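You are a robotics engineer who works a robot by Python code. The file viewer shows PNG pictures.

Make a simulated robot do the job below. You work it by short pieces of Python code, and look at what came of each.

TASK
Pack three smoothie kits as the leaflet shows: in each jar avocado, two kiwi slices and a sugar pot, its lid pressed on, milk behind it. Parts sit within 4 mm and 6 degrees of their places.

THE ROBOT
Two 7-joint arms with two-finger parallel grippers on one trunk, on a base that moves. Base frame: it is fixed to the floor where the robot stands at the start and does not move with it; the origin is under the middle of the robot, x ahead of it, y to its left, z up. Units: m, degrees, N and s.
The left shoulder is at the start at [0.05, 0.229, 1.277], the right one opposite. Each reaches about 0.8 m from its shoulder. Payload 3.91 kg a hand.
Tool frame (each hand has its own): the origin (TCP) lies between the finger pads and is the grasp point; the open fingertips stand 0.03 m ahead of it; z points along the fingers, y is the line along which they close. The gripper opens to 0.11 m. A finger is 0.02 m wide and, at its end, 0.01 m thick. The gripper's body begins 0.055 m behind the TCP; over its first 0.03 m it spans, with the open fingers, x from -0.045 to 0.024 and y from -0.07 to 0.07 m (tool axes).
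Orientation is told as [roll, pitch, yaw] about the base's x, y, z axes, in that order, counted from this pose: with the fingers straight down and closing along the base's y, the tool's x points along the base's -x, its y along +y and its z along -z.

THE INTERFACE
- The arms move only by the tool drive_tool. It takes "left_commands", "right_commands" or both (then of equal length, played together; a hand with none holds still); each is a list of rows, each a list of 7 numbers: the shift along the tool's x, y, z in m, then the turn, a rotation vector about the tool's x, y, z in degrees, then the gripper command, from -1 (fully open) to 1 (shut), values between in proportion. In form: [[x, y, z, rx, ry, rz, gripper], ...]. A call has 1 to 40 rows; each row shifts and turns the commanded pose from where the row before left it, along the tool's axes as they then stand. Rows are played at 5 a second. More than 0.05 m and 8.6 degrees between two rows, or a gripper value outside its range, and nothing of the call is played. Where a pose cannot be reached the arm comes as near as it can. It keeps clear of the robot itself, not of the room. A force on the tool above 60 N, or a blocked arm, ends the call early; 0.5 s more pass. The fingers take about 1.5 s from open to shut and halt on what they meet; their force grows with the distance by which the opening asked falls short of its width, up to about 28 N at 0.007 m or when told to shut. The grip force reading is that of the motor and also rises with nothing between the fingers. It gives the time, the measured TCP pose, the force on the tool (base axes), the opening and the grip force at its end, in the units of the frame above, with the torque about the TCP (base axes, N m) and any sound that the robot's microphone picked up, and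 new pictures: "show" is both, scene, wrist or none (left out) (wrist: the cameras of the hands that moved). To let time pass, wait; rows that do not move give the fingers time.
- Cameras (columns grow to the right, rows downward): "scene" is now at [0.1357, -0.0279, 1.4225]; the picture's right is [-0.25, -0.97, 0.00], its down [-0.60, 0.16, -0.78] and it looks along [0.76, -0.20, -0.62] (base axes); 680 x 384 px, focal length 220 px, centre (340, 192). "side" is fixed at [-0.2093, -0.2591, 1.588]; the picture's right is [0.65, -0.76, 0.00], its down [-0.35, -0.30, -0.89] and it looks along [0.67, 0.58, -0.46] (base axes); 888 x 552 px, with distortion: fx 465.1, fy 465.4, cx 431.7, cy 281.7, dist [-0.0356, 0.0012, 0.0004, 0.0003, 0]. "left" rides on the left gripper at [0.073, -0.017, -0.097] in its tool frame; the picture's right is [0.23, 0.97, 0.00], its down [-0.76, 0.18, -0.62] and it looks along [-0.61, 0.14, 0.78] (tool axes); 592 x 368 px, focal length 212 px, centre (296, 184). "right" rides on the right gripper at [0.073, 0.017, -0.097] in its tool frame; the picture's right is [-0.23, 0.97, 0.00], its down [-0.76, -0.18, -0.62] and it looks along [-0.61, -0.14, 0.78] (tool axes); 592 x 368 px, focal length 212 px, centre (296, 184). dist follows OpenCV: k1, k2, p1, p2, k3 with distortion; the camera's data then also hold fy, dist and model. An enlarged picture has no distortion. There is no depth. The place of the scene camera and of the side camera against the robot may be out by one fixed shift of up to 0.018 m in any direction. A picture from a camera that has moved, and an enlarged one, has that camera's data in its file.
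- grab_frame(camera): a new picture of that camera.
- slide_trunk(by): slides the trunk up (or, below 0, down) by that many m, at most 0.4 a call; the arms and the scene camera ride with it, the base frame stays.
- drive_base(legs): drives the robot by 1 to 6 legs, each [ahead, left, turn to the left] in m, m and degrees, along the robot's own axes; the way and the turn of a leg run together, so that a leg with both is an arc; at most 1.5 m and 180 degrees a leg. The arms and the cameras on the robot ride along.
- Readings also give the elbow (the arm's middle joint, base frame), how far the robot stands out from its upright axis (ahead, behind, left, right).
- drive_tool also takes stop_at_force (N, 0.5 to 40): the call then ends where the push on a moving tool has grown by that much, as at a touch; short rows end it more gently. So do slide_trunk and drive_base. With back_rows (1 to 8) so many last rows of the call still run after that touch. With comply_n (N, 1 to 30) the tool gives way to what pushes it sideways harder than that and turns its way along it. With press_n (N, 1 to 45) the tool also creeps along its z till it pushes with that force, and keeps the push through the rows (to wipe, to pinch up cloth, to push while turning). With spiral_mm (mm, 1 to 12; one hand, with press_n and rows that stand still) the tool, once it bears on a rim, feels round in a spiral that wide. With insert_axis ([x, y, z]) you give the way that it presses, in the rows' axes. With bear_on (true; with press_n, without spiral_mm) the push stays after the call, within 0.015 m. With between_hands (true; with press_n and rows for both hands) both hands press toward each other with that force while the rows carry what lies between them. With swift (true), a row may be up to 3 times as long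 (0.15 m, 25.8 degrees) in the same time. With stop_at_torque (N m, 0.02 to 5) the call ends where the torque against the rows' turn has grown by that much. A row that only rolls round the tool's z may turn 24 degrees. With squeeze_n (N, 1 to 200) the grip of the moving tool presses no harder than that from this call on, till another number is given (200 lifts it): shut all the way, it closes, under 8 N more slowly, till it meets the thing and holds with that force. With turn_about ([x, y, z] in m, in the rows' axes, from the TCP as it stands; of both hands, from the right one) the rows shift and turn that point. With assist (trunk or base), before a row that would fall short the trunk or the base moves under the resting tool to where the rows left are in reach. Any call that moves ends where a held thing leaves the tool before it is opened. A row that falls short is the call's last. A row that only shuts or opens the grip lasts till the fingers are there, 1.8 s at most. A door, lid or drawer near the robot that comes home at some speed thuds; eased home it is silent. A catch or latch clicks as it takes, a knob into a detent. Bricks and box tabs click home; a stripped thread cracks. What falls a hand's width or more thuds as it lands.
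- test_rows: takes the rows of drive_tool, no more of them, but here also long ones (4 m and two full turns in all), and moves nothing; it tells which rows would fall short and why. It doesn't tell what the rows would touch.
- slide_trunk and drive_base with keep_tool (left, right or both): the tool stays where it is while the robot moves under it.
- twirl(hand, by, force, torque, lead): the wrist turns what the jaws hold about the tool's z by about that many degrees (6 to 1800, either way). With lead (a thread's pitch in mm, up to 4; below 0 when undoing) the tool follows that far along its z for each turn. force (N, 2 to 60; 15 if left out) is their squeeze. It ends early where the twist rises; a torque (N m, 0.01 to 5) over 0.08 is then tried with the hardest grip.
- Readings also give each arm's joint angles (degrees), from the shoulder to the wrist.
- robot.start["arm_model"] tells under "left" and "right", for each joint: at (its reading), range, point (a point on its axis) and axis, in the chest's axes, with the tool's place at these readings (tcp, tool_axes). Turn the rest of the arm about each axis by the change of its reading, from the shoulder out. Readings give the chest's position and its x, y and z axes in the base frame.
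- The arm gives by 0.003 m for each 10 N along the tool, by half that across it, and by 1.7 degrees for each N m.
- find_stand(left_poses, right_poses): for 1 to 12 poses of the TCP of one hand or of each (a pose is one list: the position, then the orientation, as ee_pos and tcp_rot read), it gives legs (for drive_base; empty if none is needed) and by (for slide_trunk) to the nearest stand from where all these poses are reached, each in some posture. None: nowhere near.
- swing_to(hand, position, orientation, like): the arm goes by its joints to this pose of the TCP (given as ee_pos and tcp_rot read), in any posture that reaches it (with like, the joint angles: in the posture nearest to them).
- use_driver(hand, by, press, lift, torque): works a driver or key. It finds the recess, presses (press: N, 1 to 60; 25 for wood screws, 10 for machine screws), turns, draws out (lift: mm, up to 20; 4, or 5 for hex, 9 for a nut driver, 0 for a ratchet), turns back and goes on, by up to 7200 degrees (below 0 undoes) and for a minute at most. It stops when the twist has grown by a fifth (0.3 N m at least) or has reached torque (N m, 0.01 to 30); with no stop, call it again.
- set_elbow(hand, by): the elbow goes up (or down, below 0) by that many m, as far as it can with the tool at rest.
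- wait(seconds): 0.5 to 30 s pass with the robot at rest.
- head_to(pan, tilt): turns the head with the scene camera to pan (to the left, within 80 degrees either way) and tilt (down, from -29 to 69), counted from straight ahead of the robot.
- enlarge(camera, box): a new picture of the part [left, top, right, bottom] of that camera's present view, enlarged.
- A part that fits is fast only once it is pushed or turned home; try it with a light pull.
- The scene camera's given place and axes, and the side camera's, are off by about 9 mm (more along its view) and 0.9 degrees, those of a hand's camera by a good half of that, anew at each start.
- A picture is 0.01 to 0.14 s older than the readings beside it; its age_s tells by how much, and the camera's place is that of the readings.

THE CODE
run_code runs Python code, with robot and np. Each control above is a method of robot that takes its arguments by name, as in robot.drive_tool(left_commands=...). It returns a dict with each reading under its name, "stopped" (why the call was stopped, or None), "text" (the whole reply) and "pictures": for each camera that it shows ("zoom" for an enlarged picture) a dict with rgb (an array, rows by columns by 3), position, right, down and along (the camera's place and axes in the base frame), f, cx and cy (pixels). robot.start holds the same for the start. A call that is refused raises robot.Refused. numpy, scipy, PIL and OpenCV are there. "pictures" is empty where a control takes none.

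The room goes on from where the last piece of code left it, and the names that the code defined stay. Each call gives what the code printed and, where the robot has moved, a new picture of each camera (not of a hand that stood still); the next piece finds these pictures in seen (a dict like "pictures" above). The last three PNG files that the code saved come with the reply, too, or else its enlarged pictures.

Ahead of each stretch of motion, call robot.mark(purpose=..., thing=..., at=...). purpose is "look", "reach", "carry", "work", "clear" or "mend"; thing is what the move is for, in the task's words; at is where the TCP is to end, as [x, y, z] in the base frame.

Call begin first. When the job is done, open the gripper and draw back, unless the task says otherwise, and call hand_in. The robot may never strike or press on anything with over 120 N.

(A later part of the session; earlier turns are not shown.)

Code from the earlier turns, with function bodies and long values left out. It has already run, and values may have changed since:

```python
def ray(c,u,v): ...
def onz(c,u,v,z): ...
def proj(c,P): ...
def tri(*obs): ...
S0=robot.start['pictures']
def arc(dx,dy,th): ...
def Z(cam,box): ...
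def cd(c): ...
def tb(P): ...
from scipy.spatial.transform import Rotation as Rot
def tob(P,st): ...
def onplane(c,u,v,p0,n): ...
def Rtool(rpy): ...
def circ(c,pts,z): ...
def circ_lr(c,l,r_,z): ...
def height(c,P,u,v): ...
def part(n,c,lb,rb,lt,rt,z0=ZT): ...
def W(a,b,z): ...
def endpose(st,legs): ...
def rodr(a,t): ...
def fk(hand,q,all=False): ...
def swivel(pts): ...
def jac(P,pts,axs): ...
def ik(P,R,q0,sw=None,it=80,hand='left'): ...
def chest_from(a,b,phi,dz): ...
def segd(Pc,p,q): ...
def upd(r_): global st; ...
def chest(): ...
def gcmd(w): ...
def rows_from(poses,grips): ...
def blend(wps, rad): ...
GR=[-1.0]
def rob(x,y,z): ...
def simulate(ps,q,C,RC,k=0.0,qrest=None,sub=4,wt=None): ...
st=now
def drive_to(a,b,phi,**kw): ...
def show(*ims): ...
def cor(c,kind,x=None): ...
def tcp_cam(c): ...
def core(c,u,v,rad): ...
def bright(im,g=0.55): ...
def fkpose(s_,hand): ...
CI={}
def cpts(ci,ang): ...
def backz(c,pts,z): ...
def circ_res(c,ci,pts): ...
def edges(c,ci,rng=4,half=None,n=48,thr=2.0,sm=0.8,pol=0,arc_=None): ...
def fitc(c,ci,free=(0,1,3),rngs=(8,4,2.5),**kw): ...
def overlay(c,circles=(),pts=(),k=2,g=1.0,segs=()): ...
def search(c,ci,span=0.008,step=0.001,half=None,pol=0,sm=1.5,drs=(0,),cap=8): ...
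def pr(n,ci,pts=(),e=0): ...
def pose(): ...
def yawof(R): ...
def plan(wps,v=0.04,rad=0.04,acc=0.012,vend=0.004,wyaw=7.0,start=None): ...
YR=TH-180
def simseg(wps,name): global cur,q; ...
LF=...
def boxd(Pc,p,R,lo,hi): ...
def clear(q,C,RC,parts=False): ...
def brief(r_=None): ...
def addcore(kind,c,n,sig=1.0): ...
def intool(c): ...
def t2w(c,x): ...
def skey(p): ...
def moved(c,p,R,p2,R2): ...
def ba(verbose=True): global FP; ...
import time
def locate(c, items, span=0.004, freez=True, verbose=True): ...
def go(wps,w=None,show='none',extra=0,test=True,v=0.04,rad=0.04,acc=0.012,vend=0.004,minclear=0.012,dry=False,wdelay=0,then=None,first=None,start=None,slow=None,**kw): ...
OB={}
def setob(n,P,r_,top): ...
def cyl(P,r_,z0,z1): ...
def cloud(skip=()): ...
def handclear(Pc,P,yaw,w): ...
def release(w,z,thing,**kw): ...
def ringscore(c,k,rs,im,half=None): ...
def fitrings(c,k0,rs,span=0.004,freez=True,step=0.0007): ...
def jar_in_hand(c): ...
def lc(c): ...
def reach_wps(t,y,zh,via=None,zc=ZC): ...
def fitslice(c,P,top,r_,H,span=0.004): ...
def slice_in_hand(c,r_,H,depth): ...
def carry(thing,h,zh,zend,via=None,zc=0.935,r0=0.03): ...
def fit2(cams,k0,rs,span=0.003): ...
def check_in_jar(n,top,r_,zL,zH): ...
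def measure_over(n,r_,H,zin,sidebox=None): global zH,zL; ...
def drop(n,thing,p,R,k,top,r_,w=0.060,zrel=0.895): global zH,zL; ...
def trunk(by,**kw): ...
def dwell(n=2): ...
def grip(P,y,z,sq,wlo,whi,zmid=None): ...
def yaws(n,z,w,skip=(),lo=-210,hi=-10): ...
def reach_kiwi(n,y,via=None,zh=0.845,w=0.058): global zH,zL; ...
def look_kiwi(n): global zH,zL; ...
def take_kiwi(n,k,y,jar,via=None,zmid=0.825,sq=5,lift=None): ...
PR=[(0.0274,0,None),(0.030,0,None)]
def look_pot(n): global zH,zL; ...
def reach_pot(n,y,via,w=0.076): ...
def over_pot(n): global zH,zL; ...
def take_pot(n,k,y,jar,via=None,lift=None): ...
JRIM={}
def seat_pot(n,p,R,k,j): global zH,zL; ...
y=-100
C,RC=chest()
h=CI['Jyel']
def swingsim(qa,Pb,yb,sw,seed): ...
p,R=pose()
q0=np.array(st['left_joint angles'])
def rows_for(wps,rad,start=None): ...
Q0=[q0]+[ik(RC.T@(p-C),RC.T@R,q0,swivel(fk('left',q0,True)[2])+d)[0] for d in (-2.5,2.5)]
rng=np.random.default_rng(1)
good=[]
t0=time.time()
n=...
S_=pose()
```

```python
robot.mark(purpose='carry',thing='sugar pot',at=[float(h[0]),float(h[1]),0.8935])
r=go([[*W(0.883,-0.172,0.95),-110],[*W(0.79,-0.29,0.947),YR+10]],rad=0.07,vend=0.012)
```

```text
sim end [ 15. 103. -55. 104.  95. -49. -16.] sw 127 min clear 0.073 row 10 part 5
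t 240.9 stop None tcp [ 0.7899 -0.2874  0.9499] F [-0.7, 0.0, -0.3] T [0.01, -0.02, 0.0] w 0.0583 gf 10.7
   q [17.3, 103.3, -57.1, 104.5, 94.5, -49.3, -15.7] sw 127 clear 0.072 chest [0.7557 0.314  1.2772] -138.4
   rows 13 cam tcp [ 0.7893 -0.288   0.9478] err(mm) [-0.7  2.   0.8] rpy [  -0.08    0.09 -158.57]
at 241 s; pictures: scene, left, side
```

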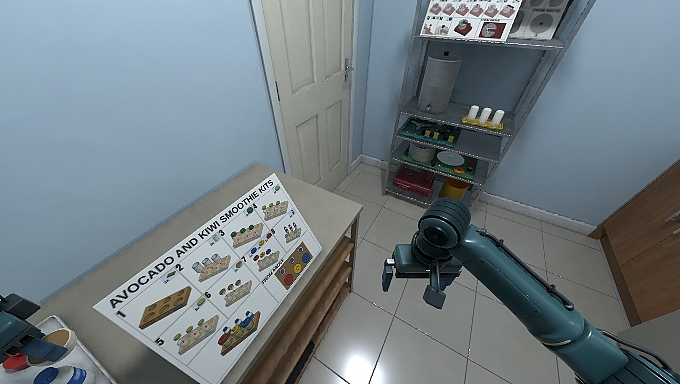

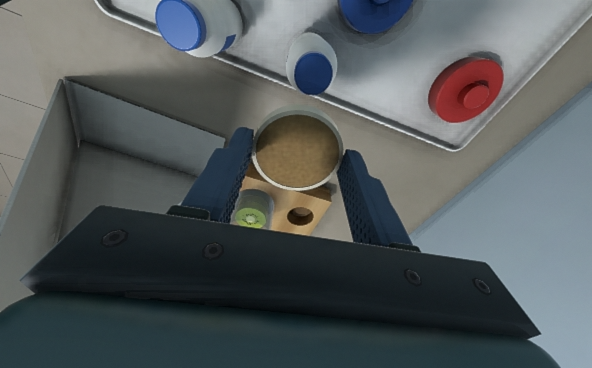

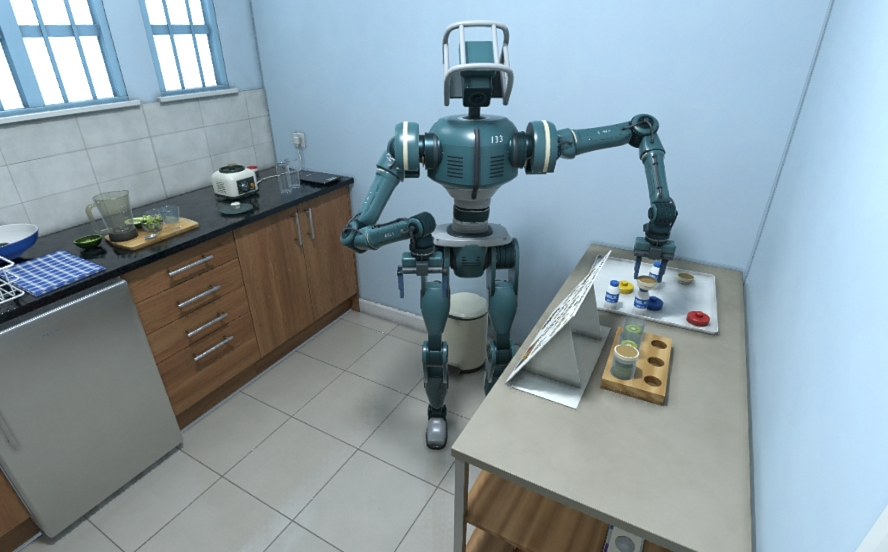

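```python
go([[*h[:2],0.945,YR],[*h[:2],0.894,YR]],rad=0.026,dry=True,minclear=0.025)
go([[*h[:2],0.945,YR],[*h[:2],0.916,YR]],rad=0.026)
p,R,k,j=over_pot('Jyel')
```

```text
sim end [ 43.  49. -48.  70.  62. -83. -18.] sw 71 min clear 0.037 row 3 part 5
sim end [ 44.  50. -48.  73.  63. -86. -17.] sw 70 min clear 0.037 row 3 part 5
t 242.3 stop stopped in row 5 (left hand): the held thing left the tool; the commanded pose is now the measured one tcp [ 0.6956 -0.2881  0.9471] F [0.0, 0.5, -0.3] T [-0.01, 0.03, 0.02] w 0.0434 gf 0.2
   q [21.0, 85.3, -43.0, 99.2, 81.9, -68.8, -10.6] sw 102 clear 0.038 chest [0.7569 0.3148 1.2785] -138.4
   >> heard: thud
   >> stopped in row 5 (left hand): the held thing left the tool; the commanded pose is now the measured one
   rows 11 cam tcp [ 0.695  -0.2906  0.9471] err(mm) [168.6  -0.6  31.1] rpy [  -0.12   -0.44 -162.36]
   seen [-0.4 -0.2  0. ] 9 0.05
   tcp [ 0.6941 -0.2888  0.9471] shift [0.4 0.2 0. ]
pot top [ 0.6967 -0.2873  0.9242] in hand [  2.6   1.5 -22.9] from hole [170.3   2.7]
jar rim [ 0.5298 -0.2894  0.8603] from hole [3.4 0.6]
at 243 s; pictures: scene, left, side, v88_585649.png, v88_257430.png
```

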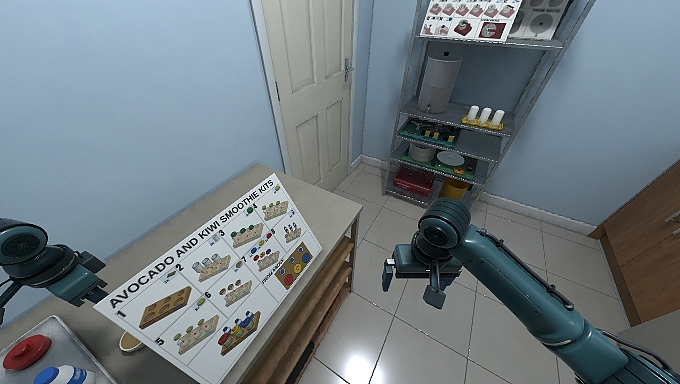

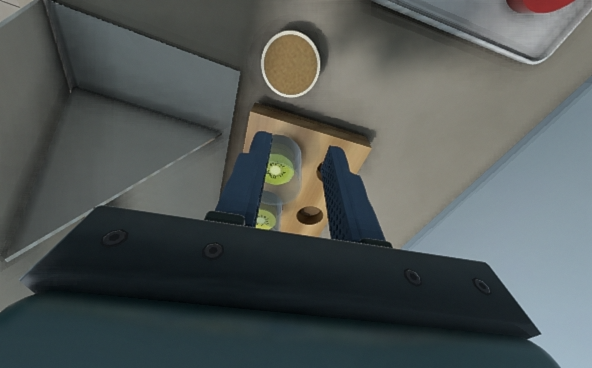

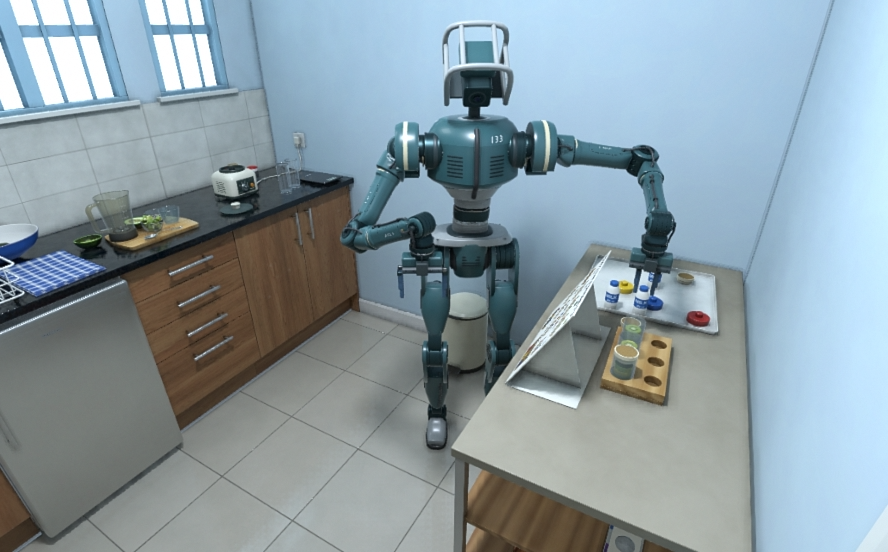

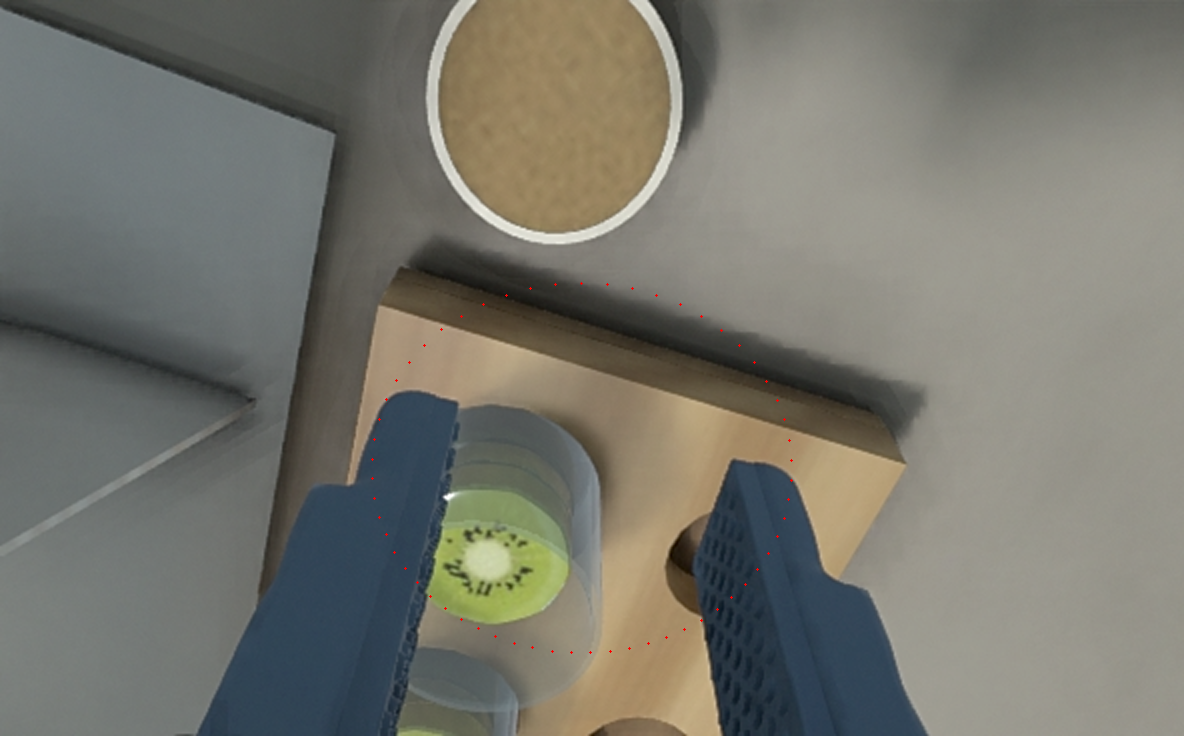

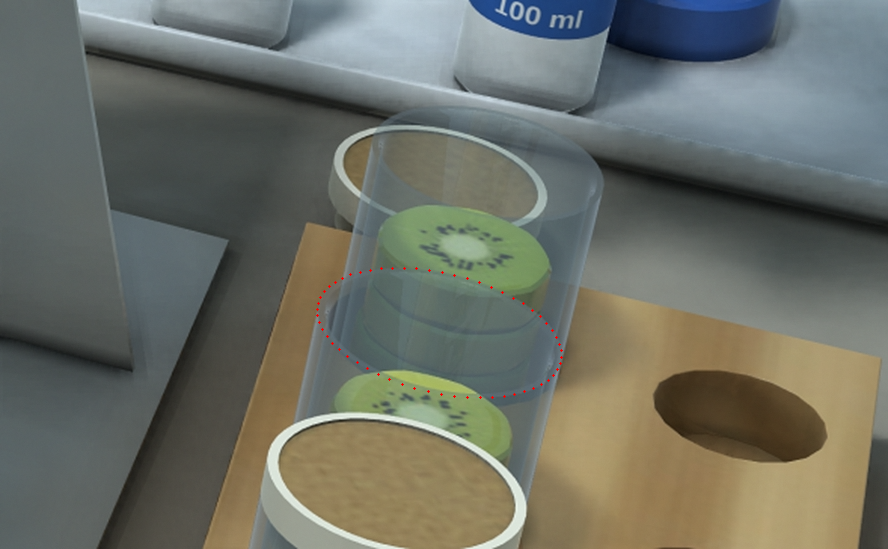

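```python
cL=robot.grab_frame(camera='left')['pictures']['left']
zL=Z('left',[230,20,360,110])
u,v=proj(cor(S0['side'],'side'),W(0.72,-0.275,0.79)); print(u,v)
zH=Z('side',[int(u-60),int(v-45),int(u+60),int(v+35)])
show(cL['rgb'],zL['rgb'],zH['rgb'])
```

```text
631.5403199033576 323.7684608654065
at 244 s; pictures: v88_36262.png, v88_353152.png, v88_132940.png
```

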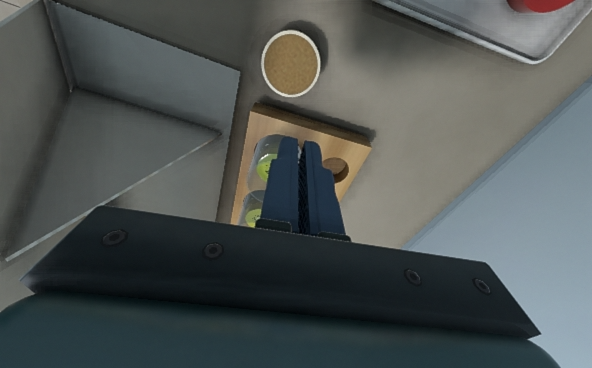

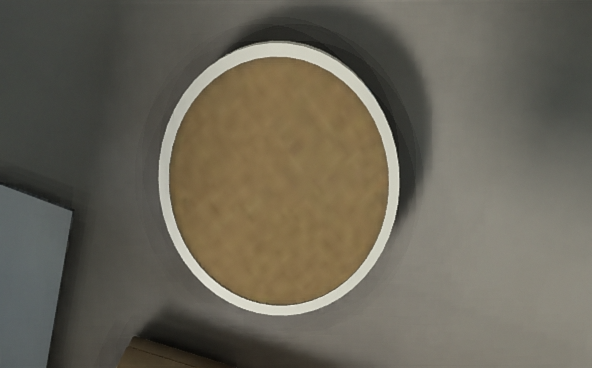

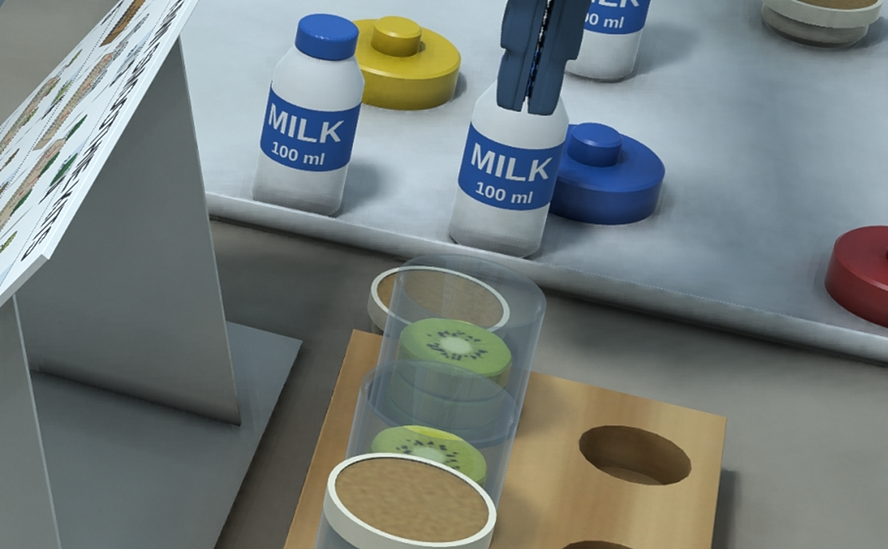

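```python
cl=cor(zL,'left'); cs=cor(zH,'side')
P0=onz(cl,279,180,0.795); print(tb(P0))
k=fitrings(cl,P0,PR,span=0.003,freez=True); print('hand',tb(k))
k2=fit2([cl,cs],k,PR,0.003); print('both',tb(k2))
p,R=locate(Z('left',[290,130,380,210]),[(CI['Mred'],dict(pol=1,half='far'))])
show(overlay(cl,[[*k2,0.03],[*k2,0.0274]]),overlay(cs,[[*k2,0.03],[*CI['Jred'][:2],0.8625,0.03],[*CI['Jyel'][:2],0.8625,0.03],CI['Mred']],k=1))
print(tb(LF).min(0),tb(LF).max(0)) if False else None
```

```text
[ 0.7235 -0.2699  0.795 ]
hand [ 0.7211 -0.2704  0.795 ]
both [ 0.7213 -0.2711  0.7951]
   seen [0.7 1.6 0. ] 12 0.1
   tcp [ 0.6948 -0.2898  0.9459] shift [-0.8 -1.5  0. ]
at 244 s; pictures: v88_318346.png, v88_964264.png
```

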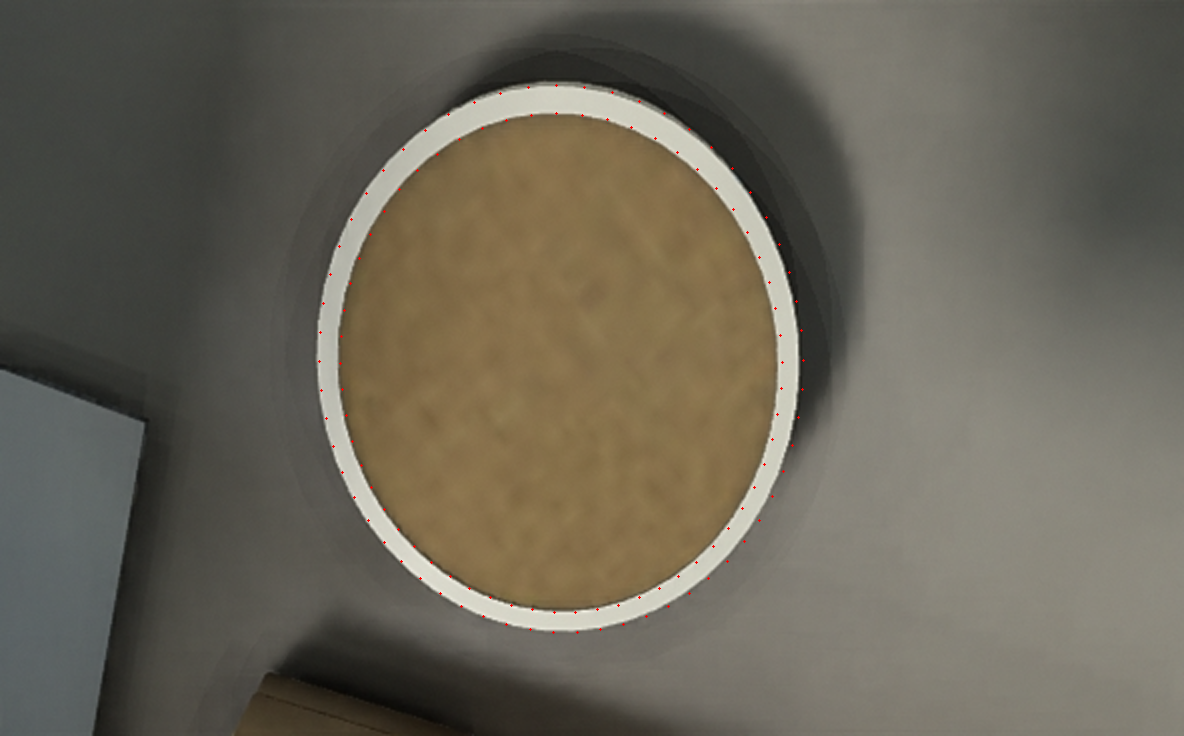

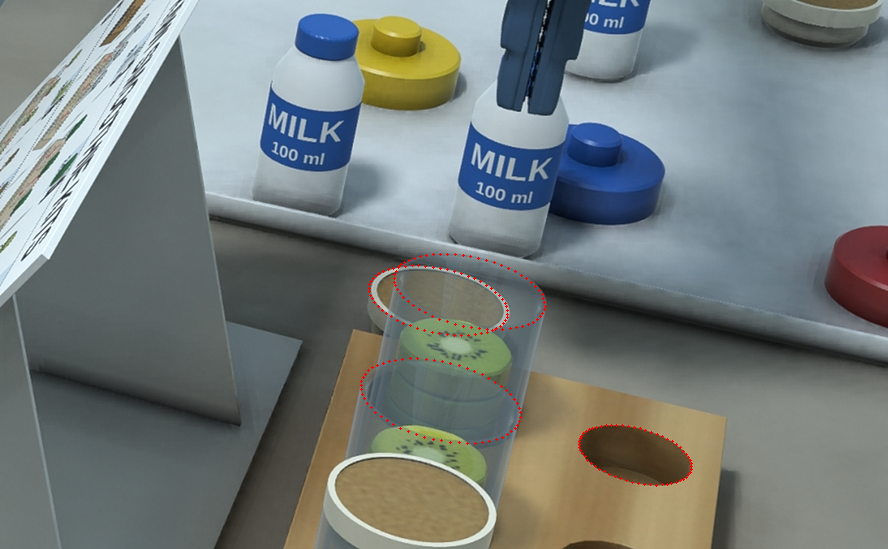

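```python
kp=k2.copy(); setob('p1',kp,0.03,0.795)
yaws('p1',0.811,0.08,lo=-190,hi=-150)
robot.mark(purpose='mend',thing='sugar pot',at=[*map(float,kp[:2]),0.811])
wps=[[*kp[:2],0.915,YR],[*kp[:2],0.845,YR]]
go(wps,w=0.078,v=0.022,acc=0.008,rad=0.03,dry=True)
go(wps,w=0.078,v=0.022,acc=0.008,rad=0.03)
zL=Z('left',[180,40,420,190]); cc=cor(zL,'left'); k=fitrings(cc,kp,PR,freez=False); print(tb(k))
show(overlay(cc,[[*k,0.03],[*k,0.0274]]))
```

```text
p1 [ 0.7213 -0.2711] -190:26 -180:26 -170:30 -160:37 -150:36
sim end [ 14.  78. -50.  93.  74. -56. -16.] sw 108 min clear 0.029 row 2 part 5
sim end [ 14.  78. -50.  93.  74. -56. -16.] sw 108 min clear 0.029 row 2 part 5
t 246.2 stop None tcp [ 0.7209 -0.2709  0.8469] F [0.1, -0.2, 0.4] T [0.02, 0.03, 0.01] w 0.0781 gf 0.1
   q [13.6, 78.8, -49.2, 93.1, 74.5, -56.2, -16.0] sw 108 clear 0.031 chest [0.7551 0.314  1.2775] -138.4
   rows 8 cam tcp [ 0.7224 -0.2726  0.8456] err(mm) [ 1.1 -1.5  0.6] rpy [   0.09    0.07 -168.63]
[ 0.722  -0.2719  0.7951]
at 246 s; pictures: scene, left, side, v89_379549.png
```

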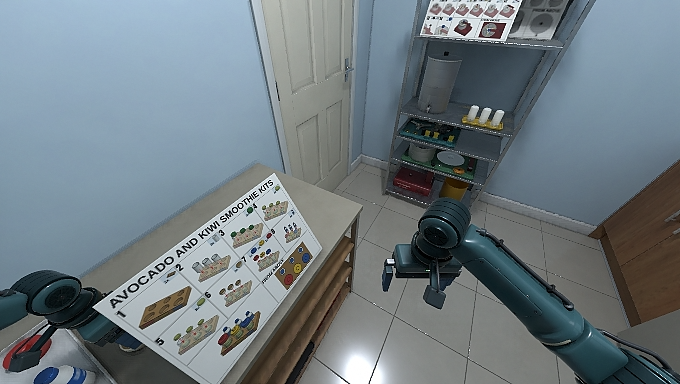

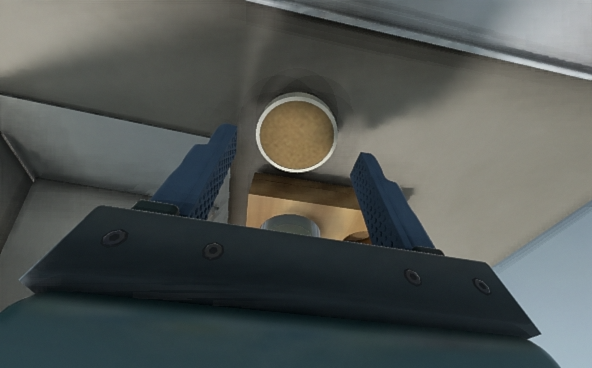

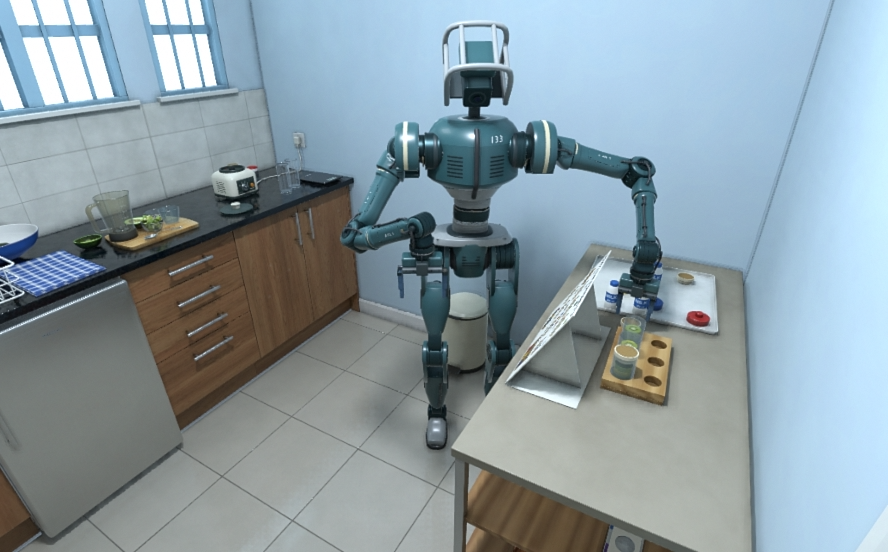

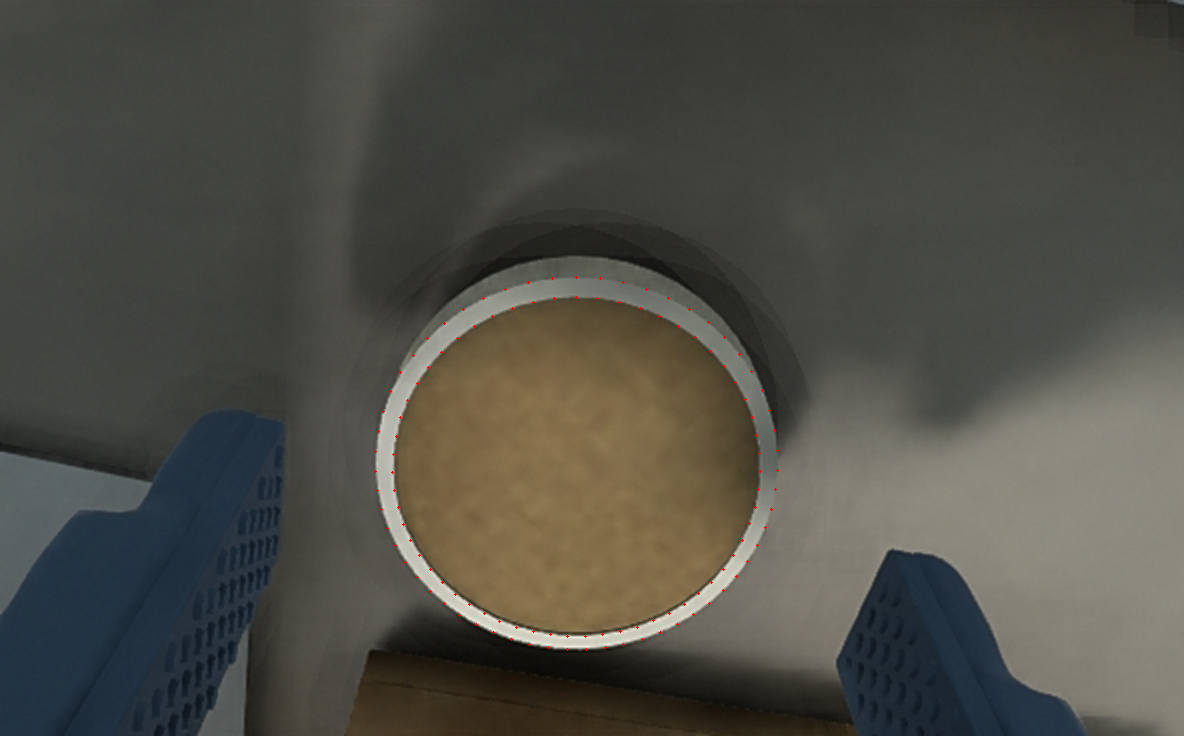

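```python
grip(k,YR,0.810,20,0.055,0.062,zmid=0.83); del OB['p1']
h=CI['Jyel']; robot.mark(purpose='carry',thing='sugar pot',at=[float(h[0]),float(h[1]),0.8935])
p,R=pose()
go([[*p[:2],0.938,YR],[*h[:2],0.938,YR],[*h[:2],0.914,YR]],rad=[0.025,0.02])
assert st['stopped'] is None
def over_pot(n,dz=-0.015):
    global zL,zH
    u,v=proj(cor(S0['side'],'side'),[*CI[n][:2],0.875]); zL=Z('left',[190,40,410,210]); zH=Z('side',[int(u-37),int(v-30),int(u+37),int(v+22)])
    p,R=locate(zL,[(CI['M'+n[1:]],dict(pol=1))])
    cl=moved(cor(zL,'left'),*tcp_cam(zL),p,R); cs=cor(zH,'side')
    k=fit2([cl,cs],p+[0,0,dz],PR,0.003); print('pot top',tb(k),'in hand',((tb(k)-tb(p))*1000).round(1),'from hole',((tb(k)-tb(CI[n][:3]))*1000).round(1)[:2])
    j=fit2([cl,cs],[*CI[n][:2],0.8625],[(0.030,0,'near'),(0.0282,0,'near')],0.0015); print('jar rim',tb(j),'from hole',((tb(j)-tb(CI[n][:3]))*1000).round(1)[:2])
    cs_=[[*k,0.030],[*j,0.03]]
    show(overlay(cl,cs_,g=0.8),overlay(cs,cs_,k=1)); return p,R,k,j
p,R,k,j=over_pot('Jyel')
```

```text
sim end [ 13.  74. -50.  87.  72. -54. -18.] sw 107 min clear 0.033 row 0 part 3
t 248.7 stop None tcp [ 0.7201 -0.2724  0.8104] F [-0.1, -0.1, 0.7] T [0.02, -0.02, 0.03] w 0.0583 gf 16.7
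   q [13.2, 73.5, -50.2, 87.4, 71.9, -54.3, -17.5] sw 107 clear 0.039 chest [0.7551 0.314  1.2775] -138.4
   rows 6 cam tcp [ 0.7206 -0.2724  0.8104] err(mm) [-1.4 -0.5  0.4] rpy [   0.15   -0.01 -168.69]
held 0.0583 16.7
sim end [ 43.  50. -46.  73.  62. -86. -18.] sw 69 min clear 0.024 row 4 part 5
t 252.3 stop None tcp [ 0.5261 -0.2896  0.9144] F [-0.8, 0.3, -0.7] T [-0.02, -0.01, 0.04] w 0.0583 gf 16.9
   q [43.8, 49.7, -46.9, 72.8, 62.0, -85.9, -17.0] sw 69 clear 0.040 chest [0.7551 0.314  1.2776] -138.4
   rows 13 cam tcp [ 0.5257 -0.2896  0.9132] err(mm) [-0.7  0.4 -0.8] rpy [   0.18    0.06 -168.57]
   seen [-0.1  0.2  0. ] 47 0.16
   tcp [ 0.5259 -0.2897  0.9134] shift [ 0.2 -0.1  0.2]
pot top [ 0.5261 -0.2895  0.899 ] in hand [  0.2   0.2 -14.4] from hole [-0.3  0.5]
jar rim [ 0.5259 -0.2898  0.8627] from hole [-0.5  0.2]
at 252 s; pictures: scene, left, side, v92_797223.png, v92_933958.png
```

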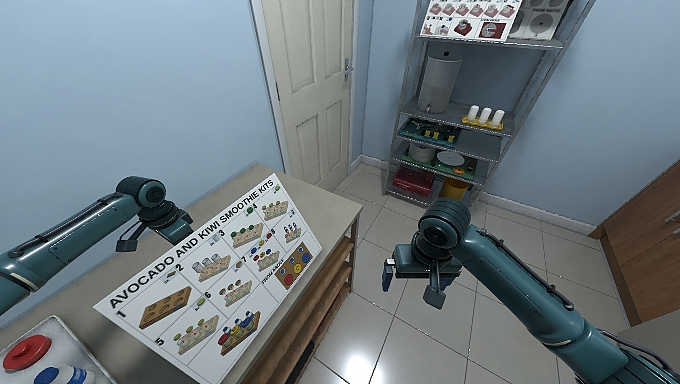

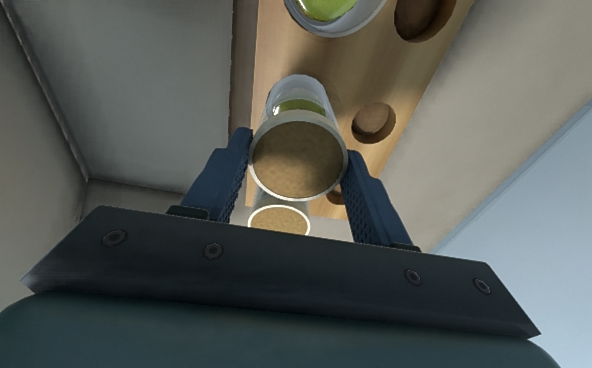

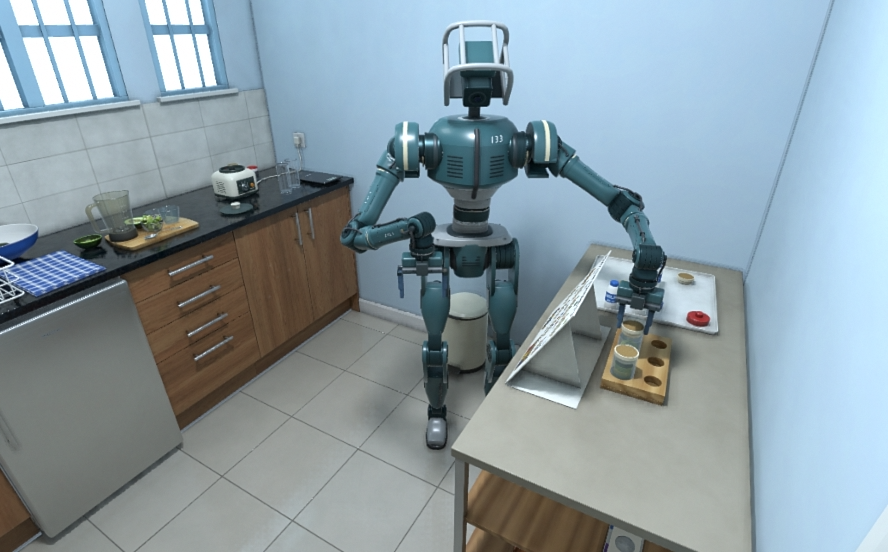

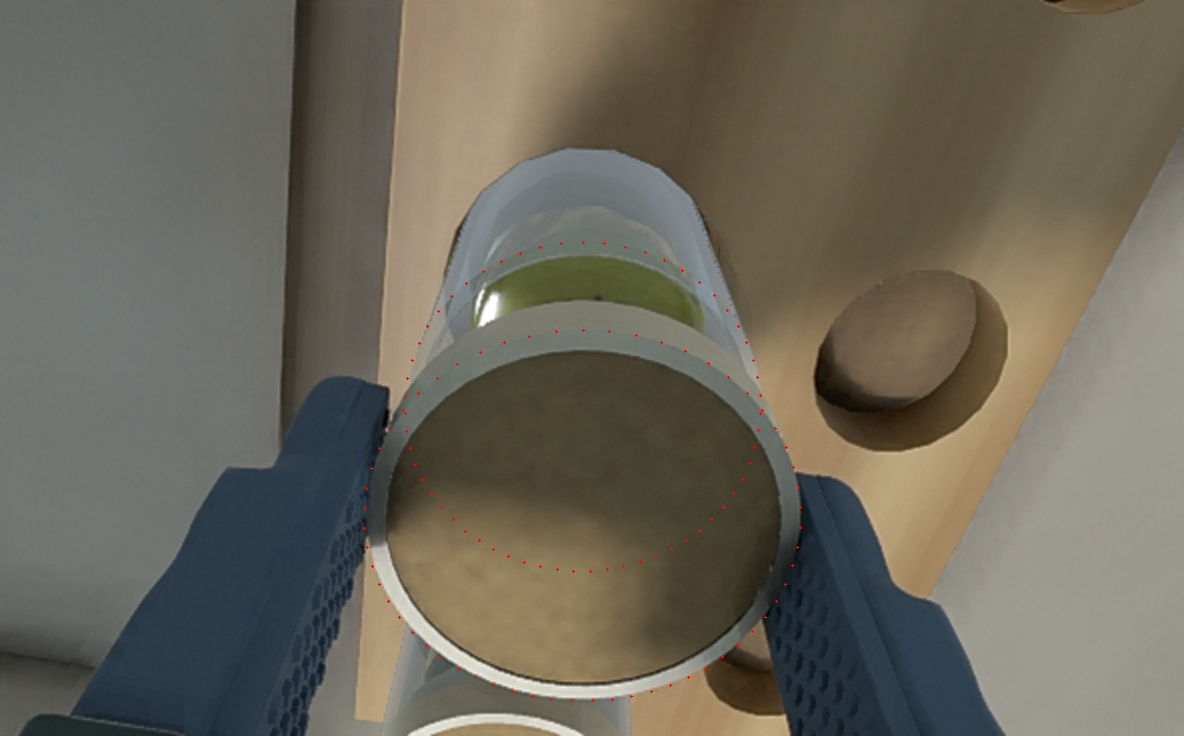

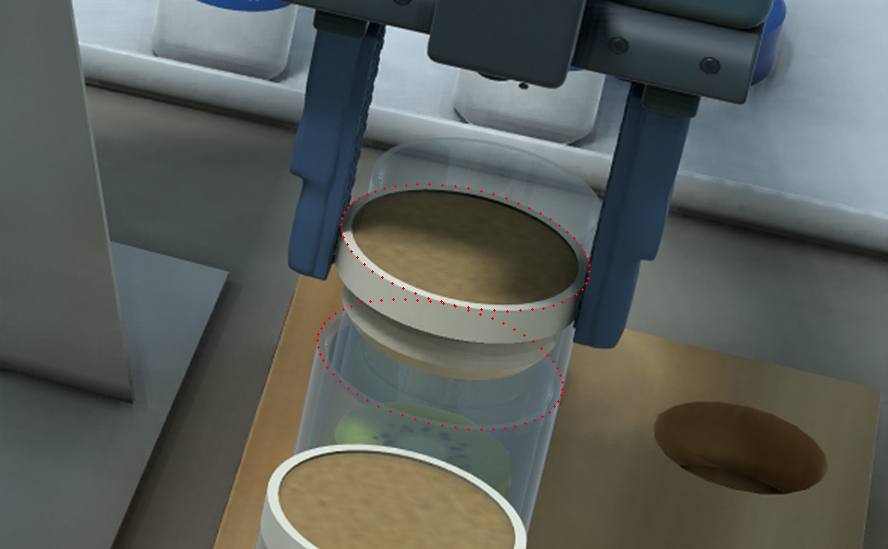

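```python
def seat_pot(n,p,R,k,j):
    global zL,zH
    JRIM[n]=j; kin=R.T@(k-p); off=Rtool([0,0,YR])@kin; tgt=j[:2]-off[:2]; zs=max(j[2]+0.010-off[2],j[2]+0.030)
    go([[*tgt,min(p[2]-0.004,zs+0.014),YR]],start=(p,R),v=0.005,acc=0.005,vend=0.005,slow=(zs-0.0005,0.003),stop_at_force=3)
    u,v=proj(cor(S0['side'],'side'),[*CI[n][:2],0.86]); zL=Z('left',[190,40,410,210]); zH=Z('side',[int(u-37),int(v-28),int(u+37),int(v+24)])
    p,R=locate(zL,[(CI['M'+n[1:]],dict(pol=1))],verbose=False); cl=moved(cor(zL,'left'),*tcp_cam(zL),p,R); cs=cor(zH,'side')
    k=fit2([cl,cs],[*j[:2],p[2]+off[2]],PR,0.003); print('pot top',tb(k),'from jar rim',((tb(k)-tb(j))*1000).round(1))
    show(overlay(cs,[[*k,0.03],[*j,0.03]],k=1)); return k
k=seat_pot('Jyel',p,R,k,j)
```

```text
sim end [ 43.  48. -47.  70.  61. -83. -18.] sw 70 min clear 0.042 row 6 part 2
t 254.0 stop None tcp [ 0.5259 -0.2893  0.8947] F [-0.3, -0.7, -0.5] T [0.06, 0.02, -0.04] w 0.0583 gf 16.6
   q [42.7, 48.3, -47.3, 69.9, 61.4, -83.3, -18.6] sw 70 clear 0.042 chest [0.7551 0.3139 1.2776] -138.4
   rows 7 cam tcp [ 0.5262 -0.2902  0.8914] err(mm) [ 0.5 -0.2 -0.8] rpy [  -0.17   -0.03 -169.02]
pot top [ 0.5259 -0.2892  0.8778] from jar rim [ 0.   0.6 15.1]
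at 254 s; pictures: scene, left, side, v93_318786.png
```

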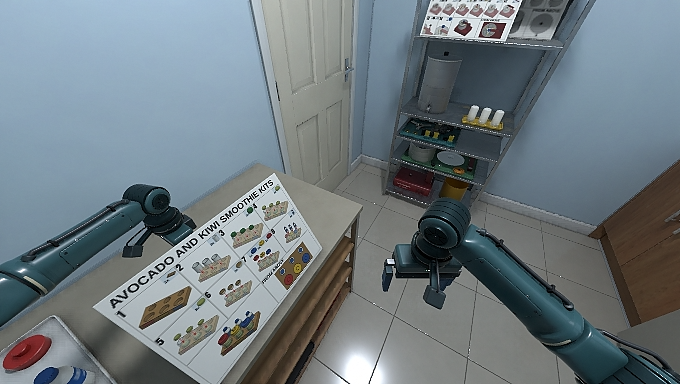

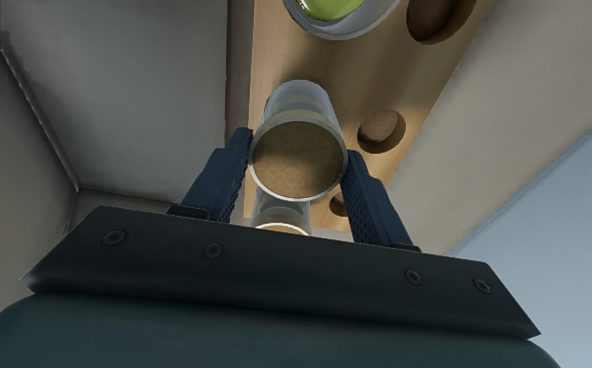

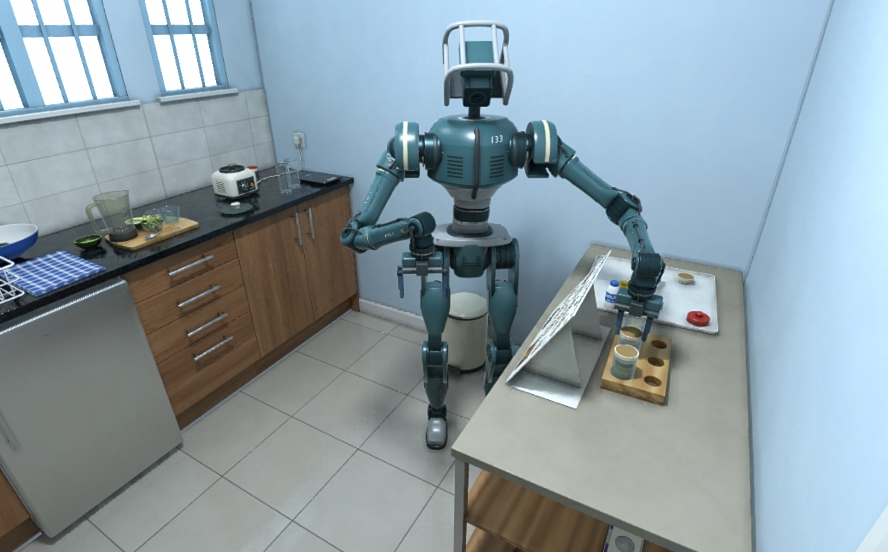

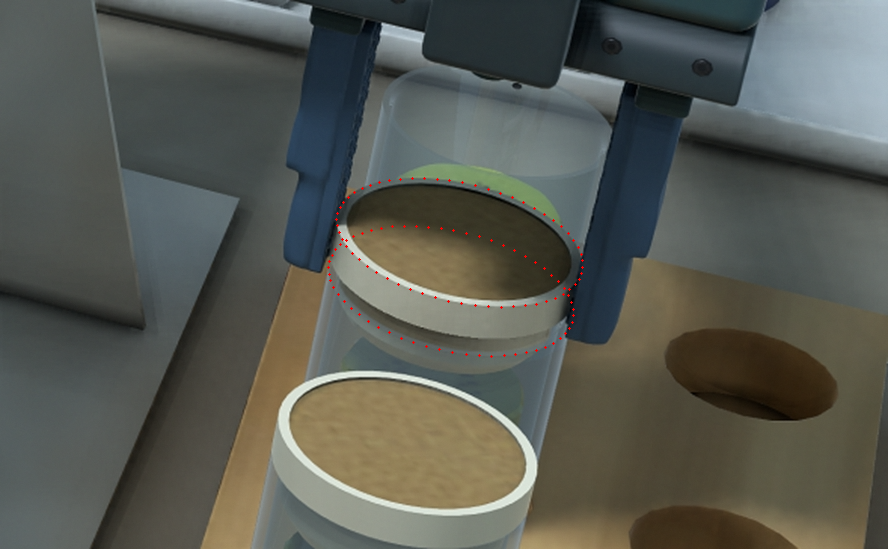

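```python
release(0.076,0.93,'sugar pot')
def check_pot(n):
    global zL,zH
    j=JRIM[n]
    u,v=proj(cor(S0['side'],'side'),[*CI[n][:2],0.86]); zL=Z('left',[190,40,410,210]); zH=Z('side',[int(u-37),int(v-28),int(u+37),int(v+24)])
    p,R=locate(zL,[(CI['M'+n[1:]],dict(pol=1))],verbose=False); cl=moved(cor(zL,'left'),*tcp_cam(zL),p,R); cs=cor(zH,'side')
    k=fit2([cl,cs],[*j[:2],j[2]+0.010],PR,0.003); print('pot top',tb(k),'from jar rim',((tb(k)-tb(j))*1000).round(1))
    show(overlay(cs,[[*k,0.03]],k=1)); return k
POT={}
POT['Jyel']=check_pot('Jyel')
t=OB['p3'][0]
# reach as function of trunk drop
C,RC=chest()
for DZ in (0.12,0.14,0.16,0.18,0.2):
    Cn=C-[0,0,DZ]
    for z in (0.8145,0.855):
        P=RC.T@(np.r_[t,z]-Cn); q,e=ik(P,RC.T@Rtool([0,0,-120]),[0,70,-50,50,60,-70,0],sw=90); print(DZ,z,q.round(),round(e,4))
yaws('p3',0.8145,0.078)
```

```text
released 0.0757 [0.8, -0.4, 0.8] None []
pot top [ 0.5259 -0.2891  0.8725] from jar rim [0.  0.7 9.8]
0.12 0.8145 [-36.  72.  35.  15.  88. -76. -66.] 0.0
0.12 0.855 [-58.  70.  57.  29.  87. -80. -60.] 0.0
0.14 0.8145 [-50.  71.  48.  24.  87. -78. -62.] 0.0
0.14 0.855 [-65.  69.  64.  32.  88. -81. -58.] 0.0
0.16 0.8145 [-58.  70.  57.  29.  87. -79. -60.] 0.0
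0.16 0.855 [-66.  69.  70.  34.  88. -83. -57.] 0.0369
0.18 0.8145 [-65.  69.  64.  32.  88. -81. -58.] 0.0
0.18 0.855 [-66.  69.  77.  36.  89. -86. -56.] 0.0795
0.2 0.8145 [-66.  69.  70.  34.  88. -83. -57.] 0.0359
0.2 0.855 [-66.  69.  84.  37.  89. -88. -55.] 0.1195
p3 [ 1.1487 -0.4037] -210:42 -200:46 -190:43 -180:42 -170:43 -160:43 -150:43 -140:44 -130:46 -120:41 -110:38 -100:35 -90:34 -80:34 -70:34 -60:34 -50:35 -40:38 -30:42 -20:46 -10:43
at 255 s; pictures: scene, left, side, v94_488118.png
```

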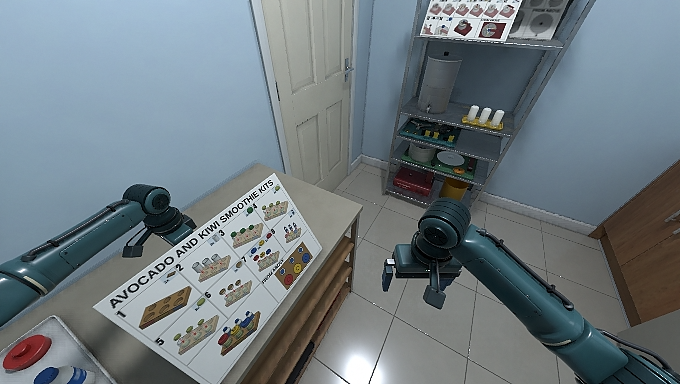

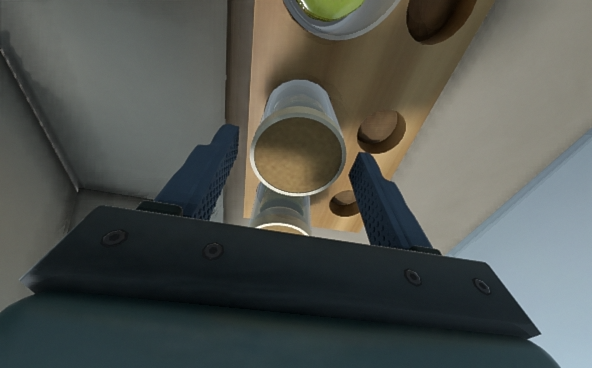

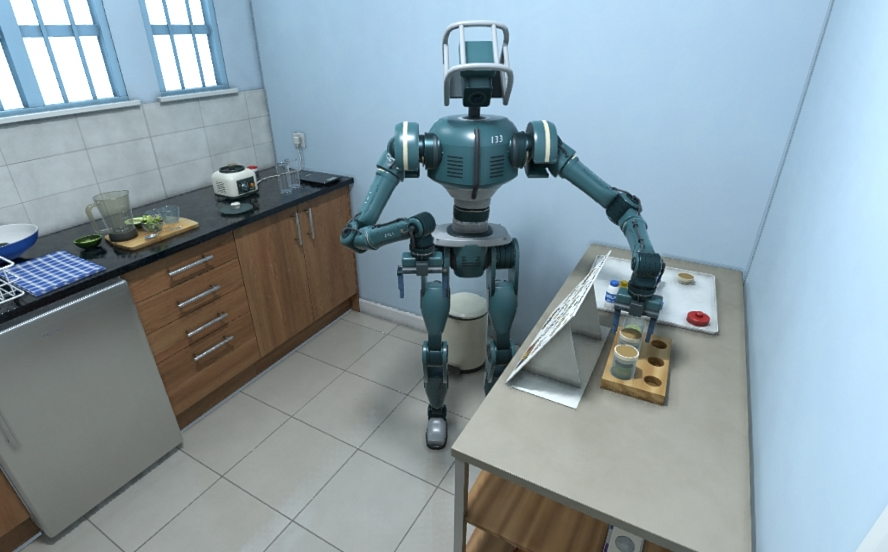

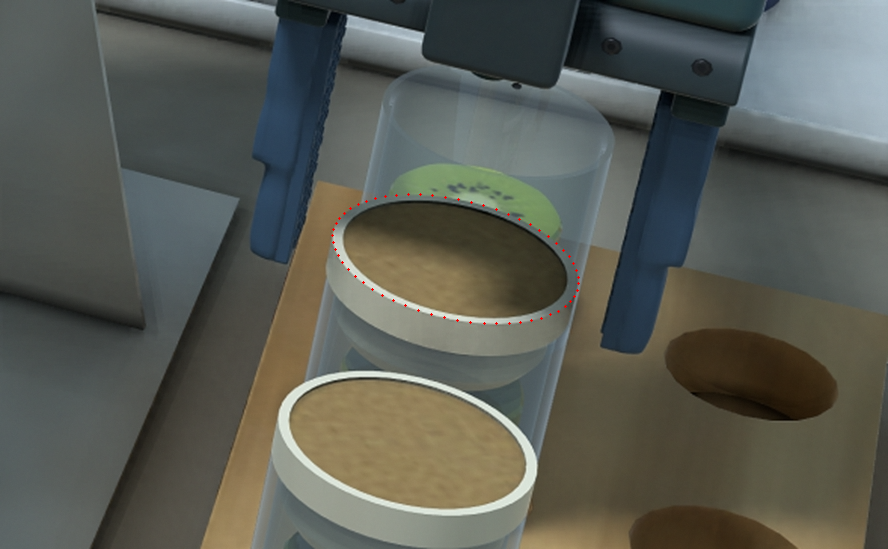

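```python
p,R=pose(); DZ=0.15
for y in (-168.7,-150,-130):
    wps=[[*p[:2],0.935,YR],[*W(0.78,-0.34,0.96),(2*YR+y)/3],[*t,0.855+DZ,y]]
    try: go(wps,rad=[0.025,0.1],dry=True)
    except Exception as e: print(e)
    C,RC=chest()
    ps=plan(wps,0.04,[0.025,0.1]); Q=simulate(ps,st['left_joint angles'],C,RC,sub=2)
    ps2=plan([[*t,0.8145+DZ,y],[*t,0.8145+DZ,y]],start=[*t,0.855+DZ,y]); Q2=simulate(ps2,Q[-1],C,RC,sub=2); print('  grip',Q2[-1].round())
    ps3=plan([[*W(0.80,-0.335,0.96),(2*YR+y)/3],[*CI['Jred'][:2],0.945,YR],[*CI['Jred'][:2],0.914,YR]],rad=[0.1,0.026],start=[*t,0.8145+DZ,y]); Q3=simulate(ps3,Q2[-1],C,RC,sub=2); print('  back',Q3[-1].round(),swivel(fk('left',Q3[-1],True)[2]).round(),min(clear(x,C,RC) for x in Q3))
```

```text
sim end [  45.  101. -119.   33.  162.  -66. -118.] sw 163 min clear 0.041 row 1 part 5
  grip [  77.   96. -147.   27.  164.  -65. -120.]
  back [ 48.  71. -68.  88.  77. -72. -13.] 95.0 0.03772430270365636
sim end [  43.  101. -118.   33.  163.  -66. -100.] sw 165 min clear 0.041 row 1 part 5
  grip [  77.   96. -147.   27.  164.  -65. -101.]
  back [ 49.  71. -69.  88.  77. -71. -13.] 95.0 0.03771111508335624
sim end [  41.  100. -118.   33.  164.  -66.  -80.] sw 166 min clear 0.041 row 1 part 5
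  grip [  77.   96. -147.   27.  164.  -65.  -81.]
  back [ 50.  71. -71.  88.  78. -71. -13.] 96.0 0.037696971434198284
at 255 s; pictures: scene, side
```

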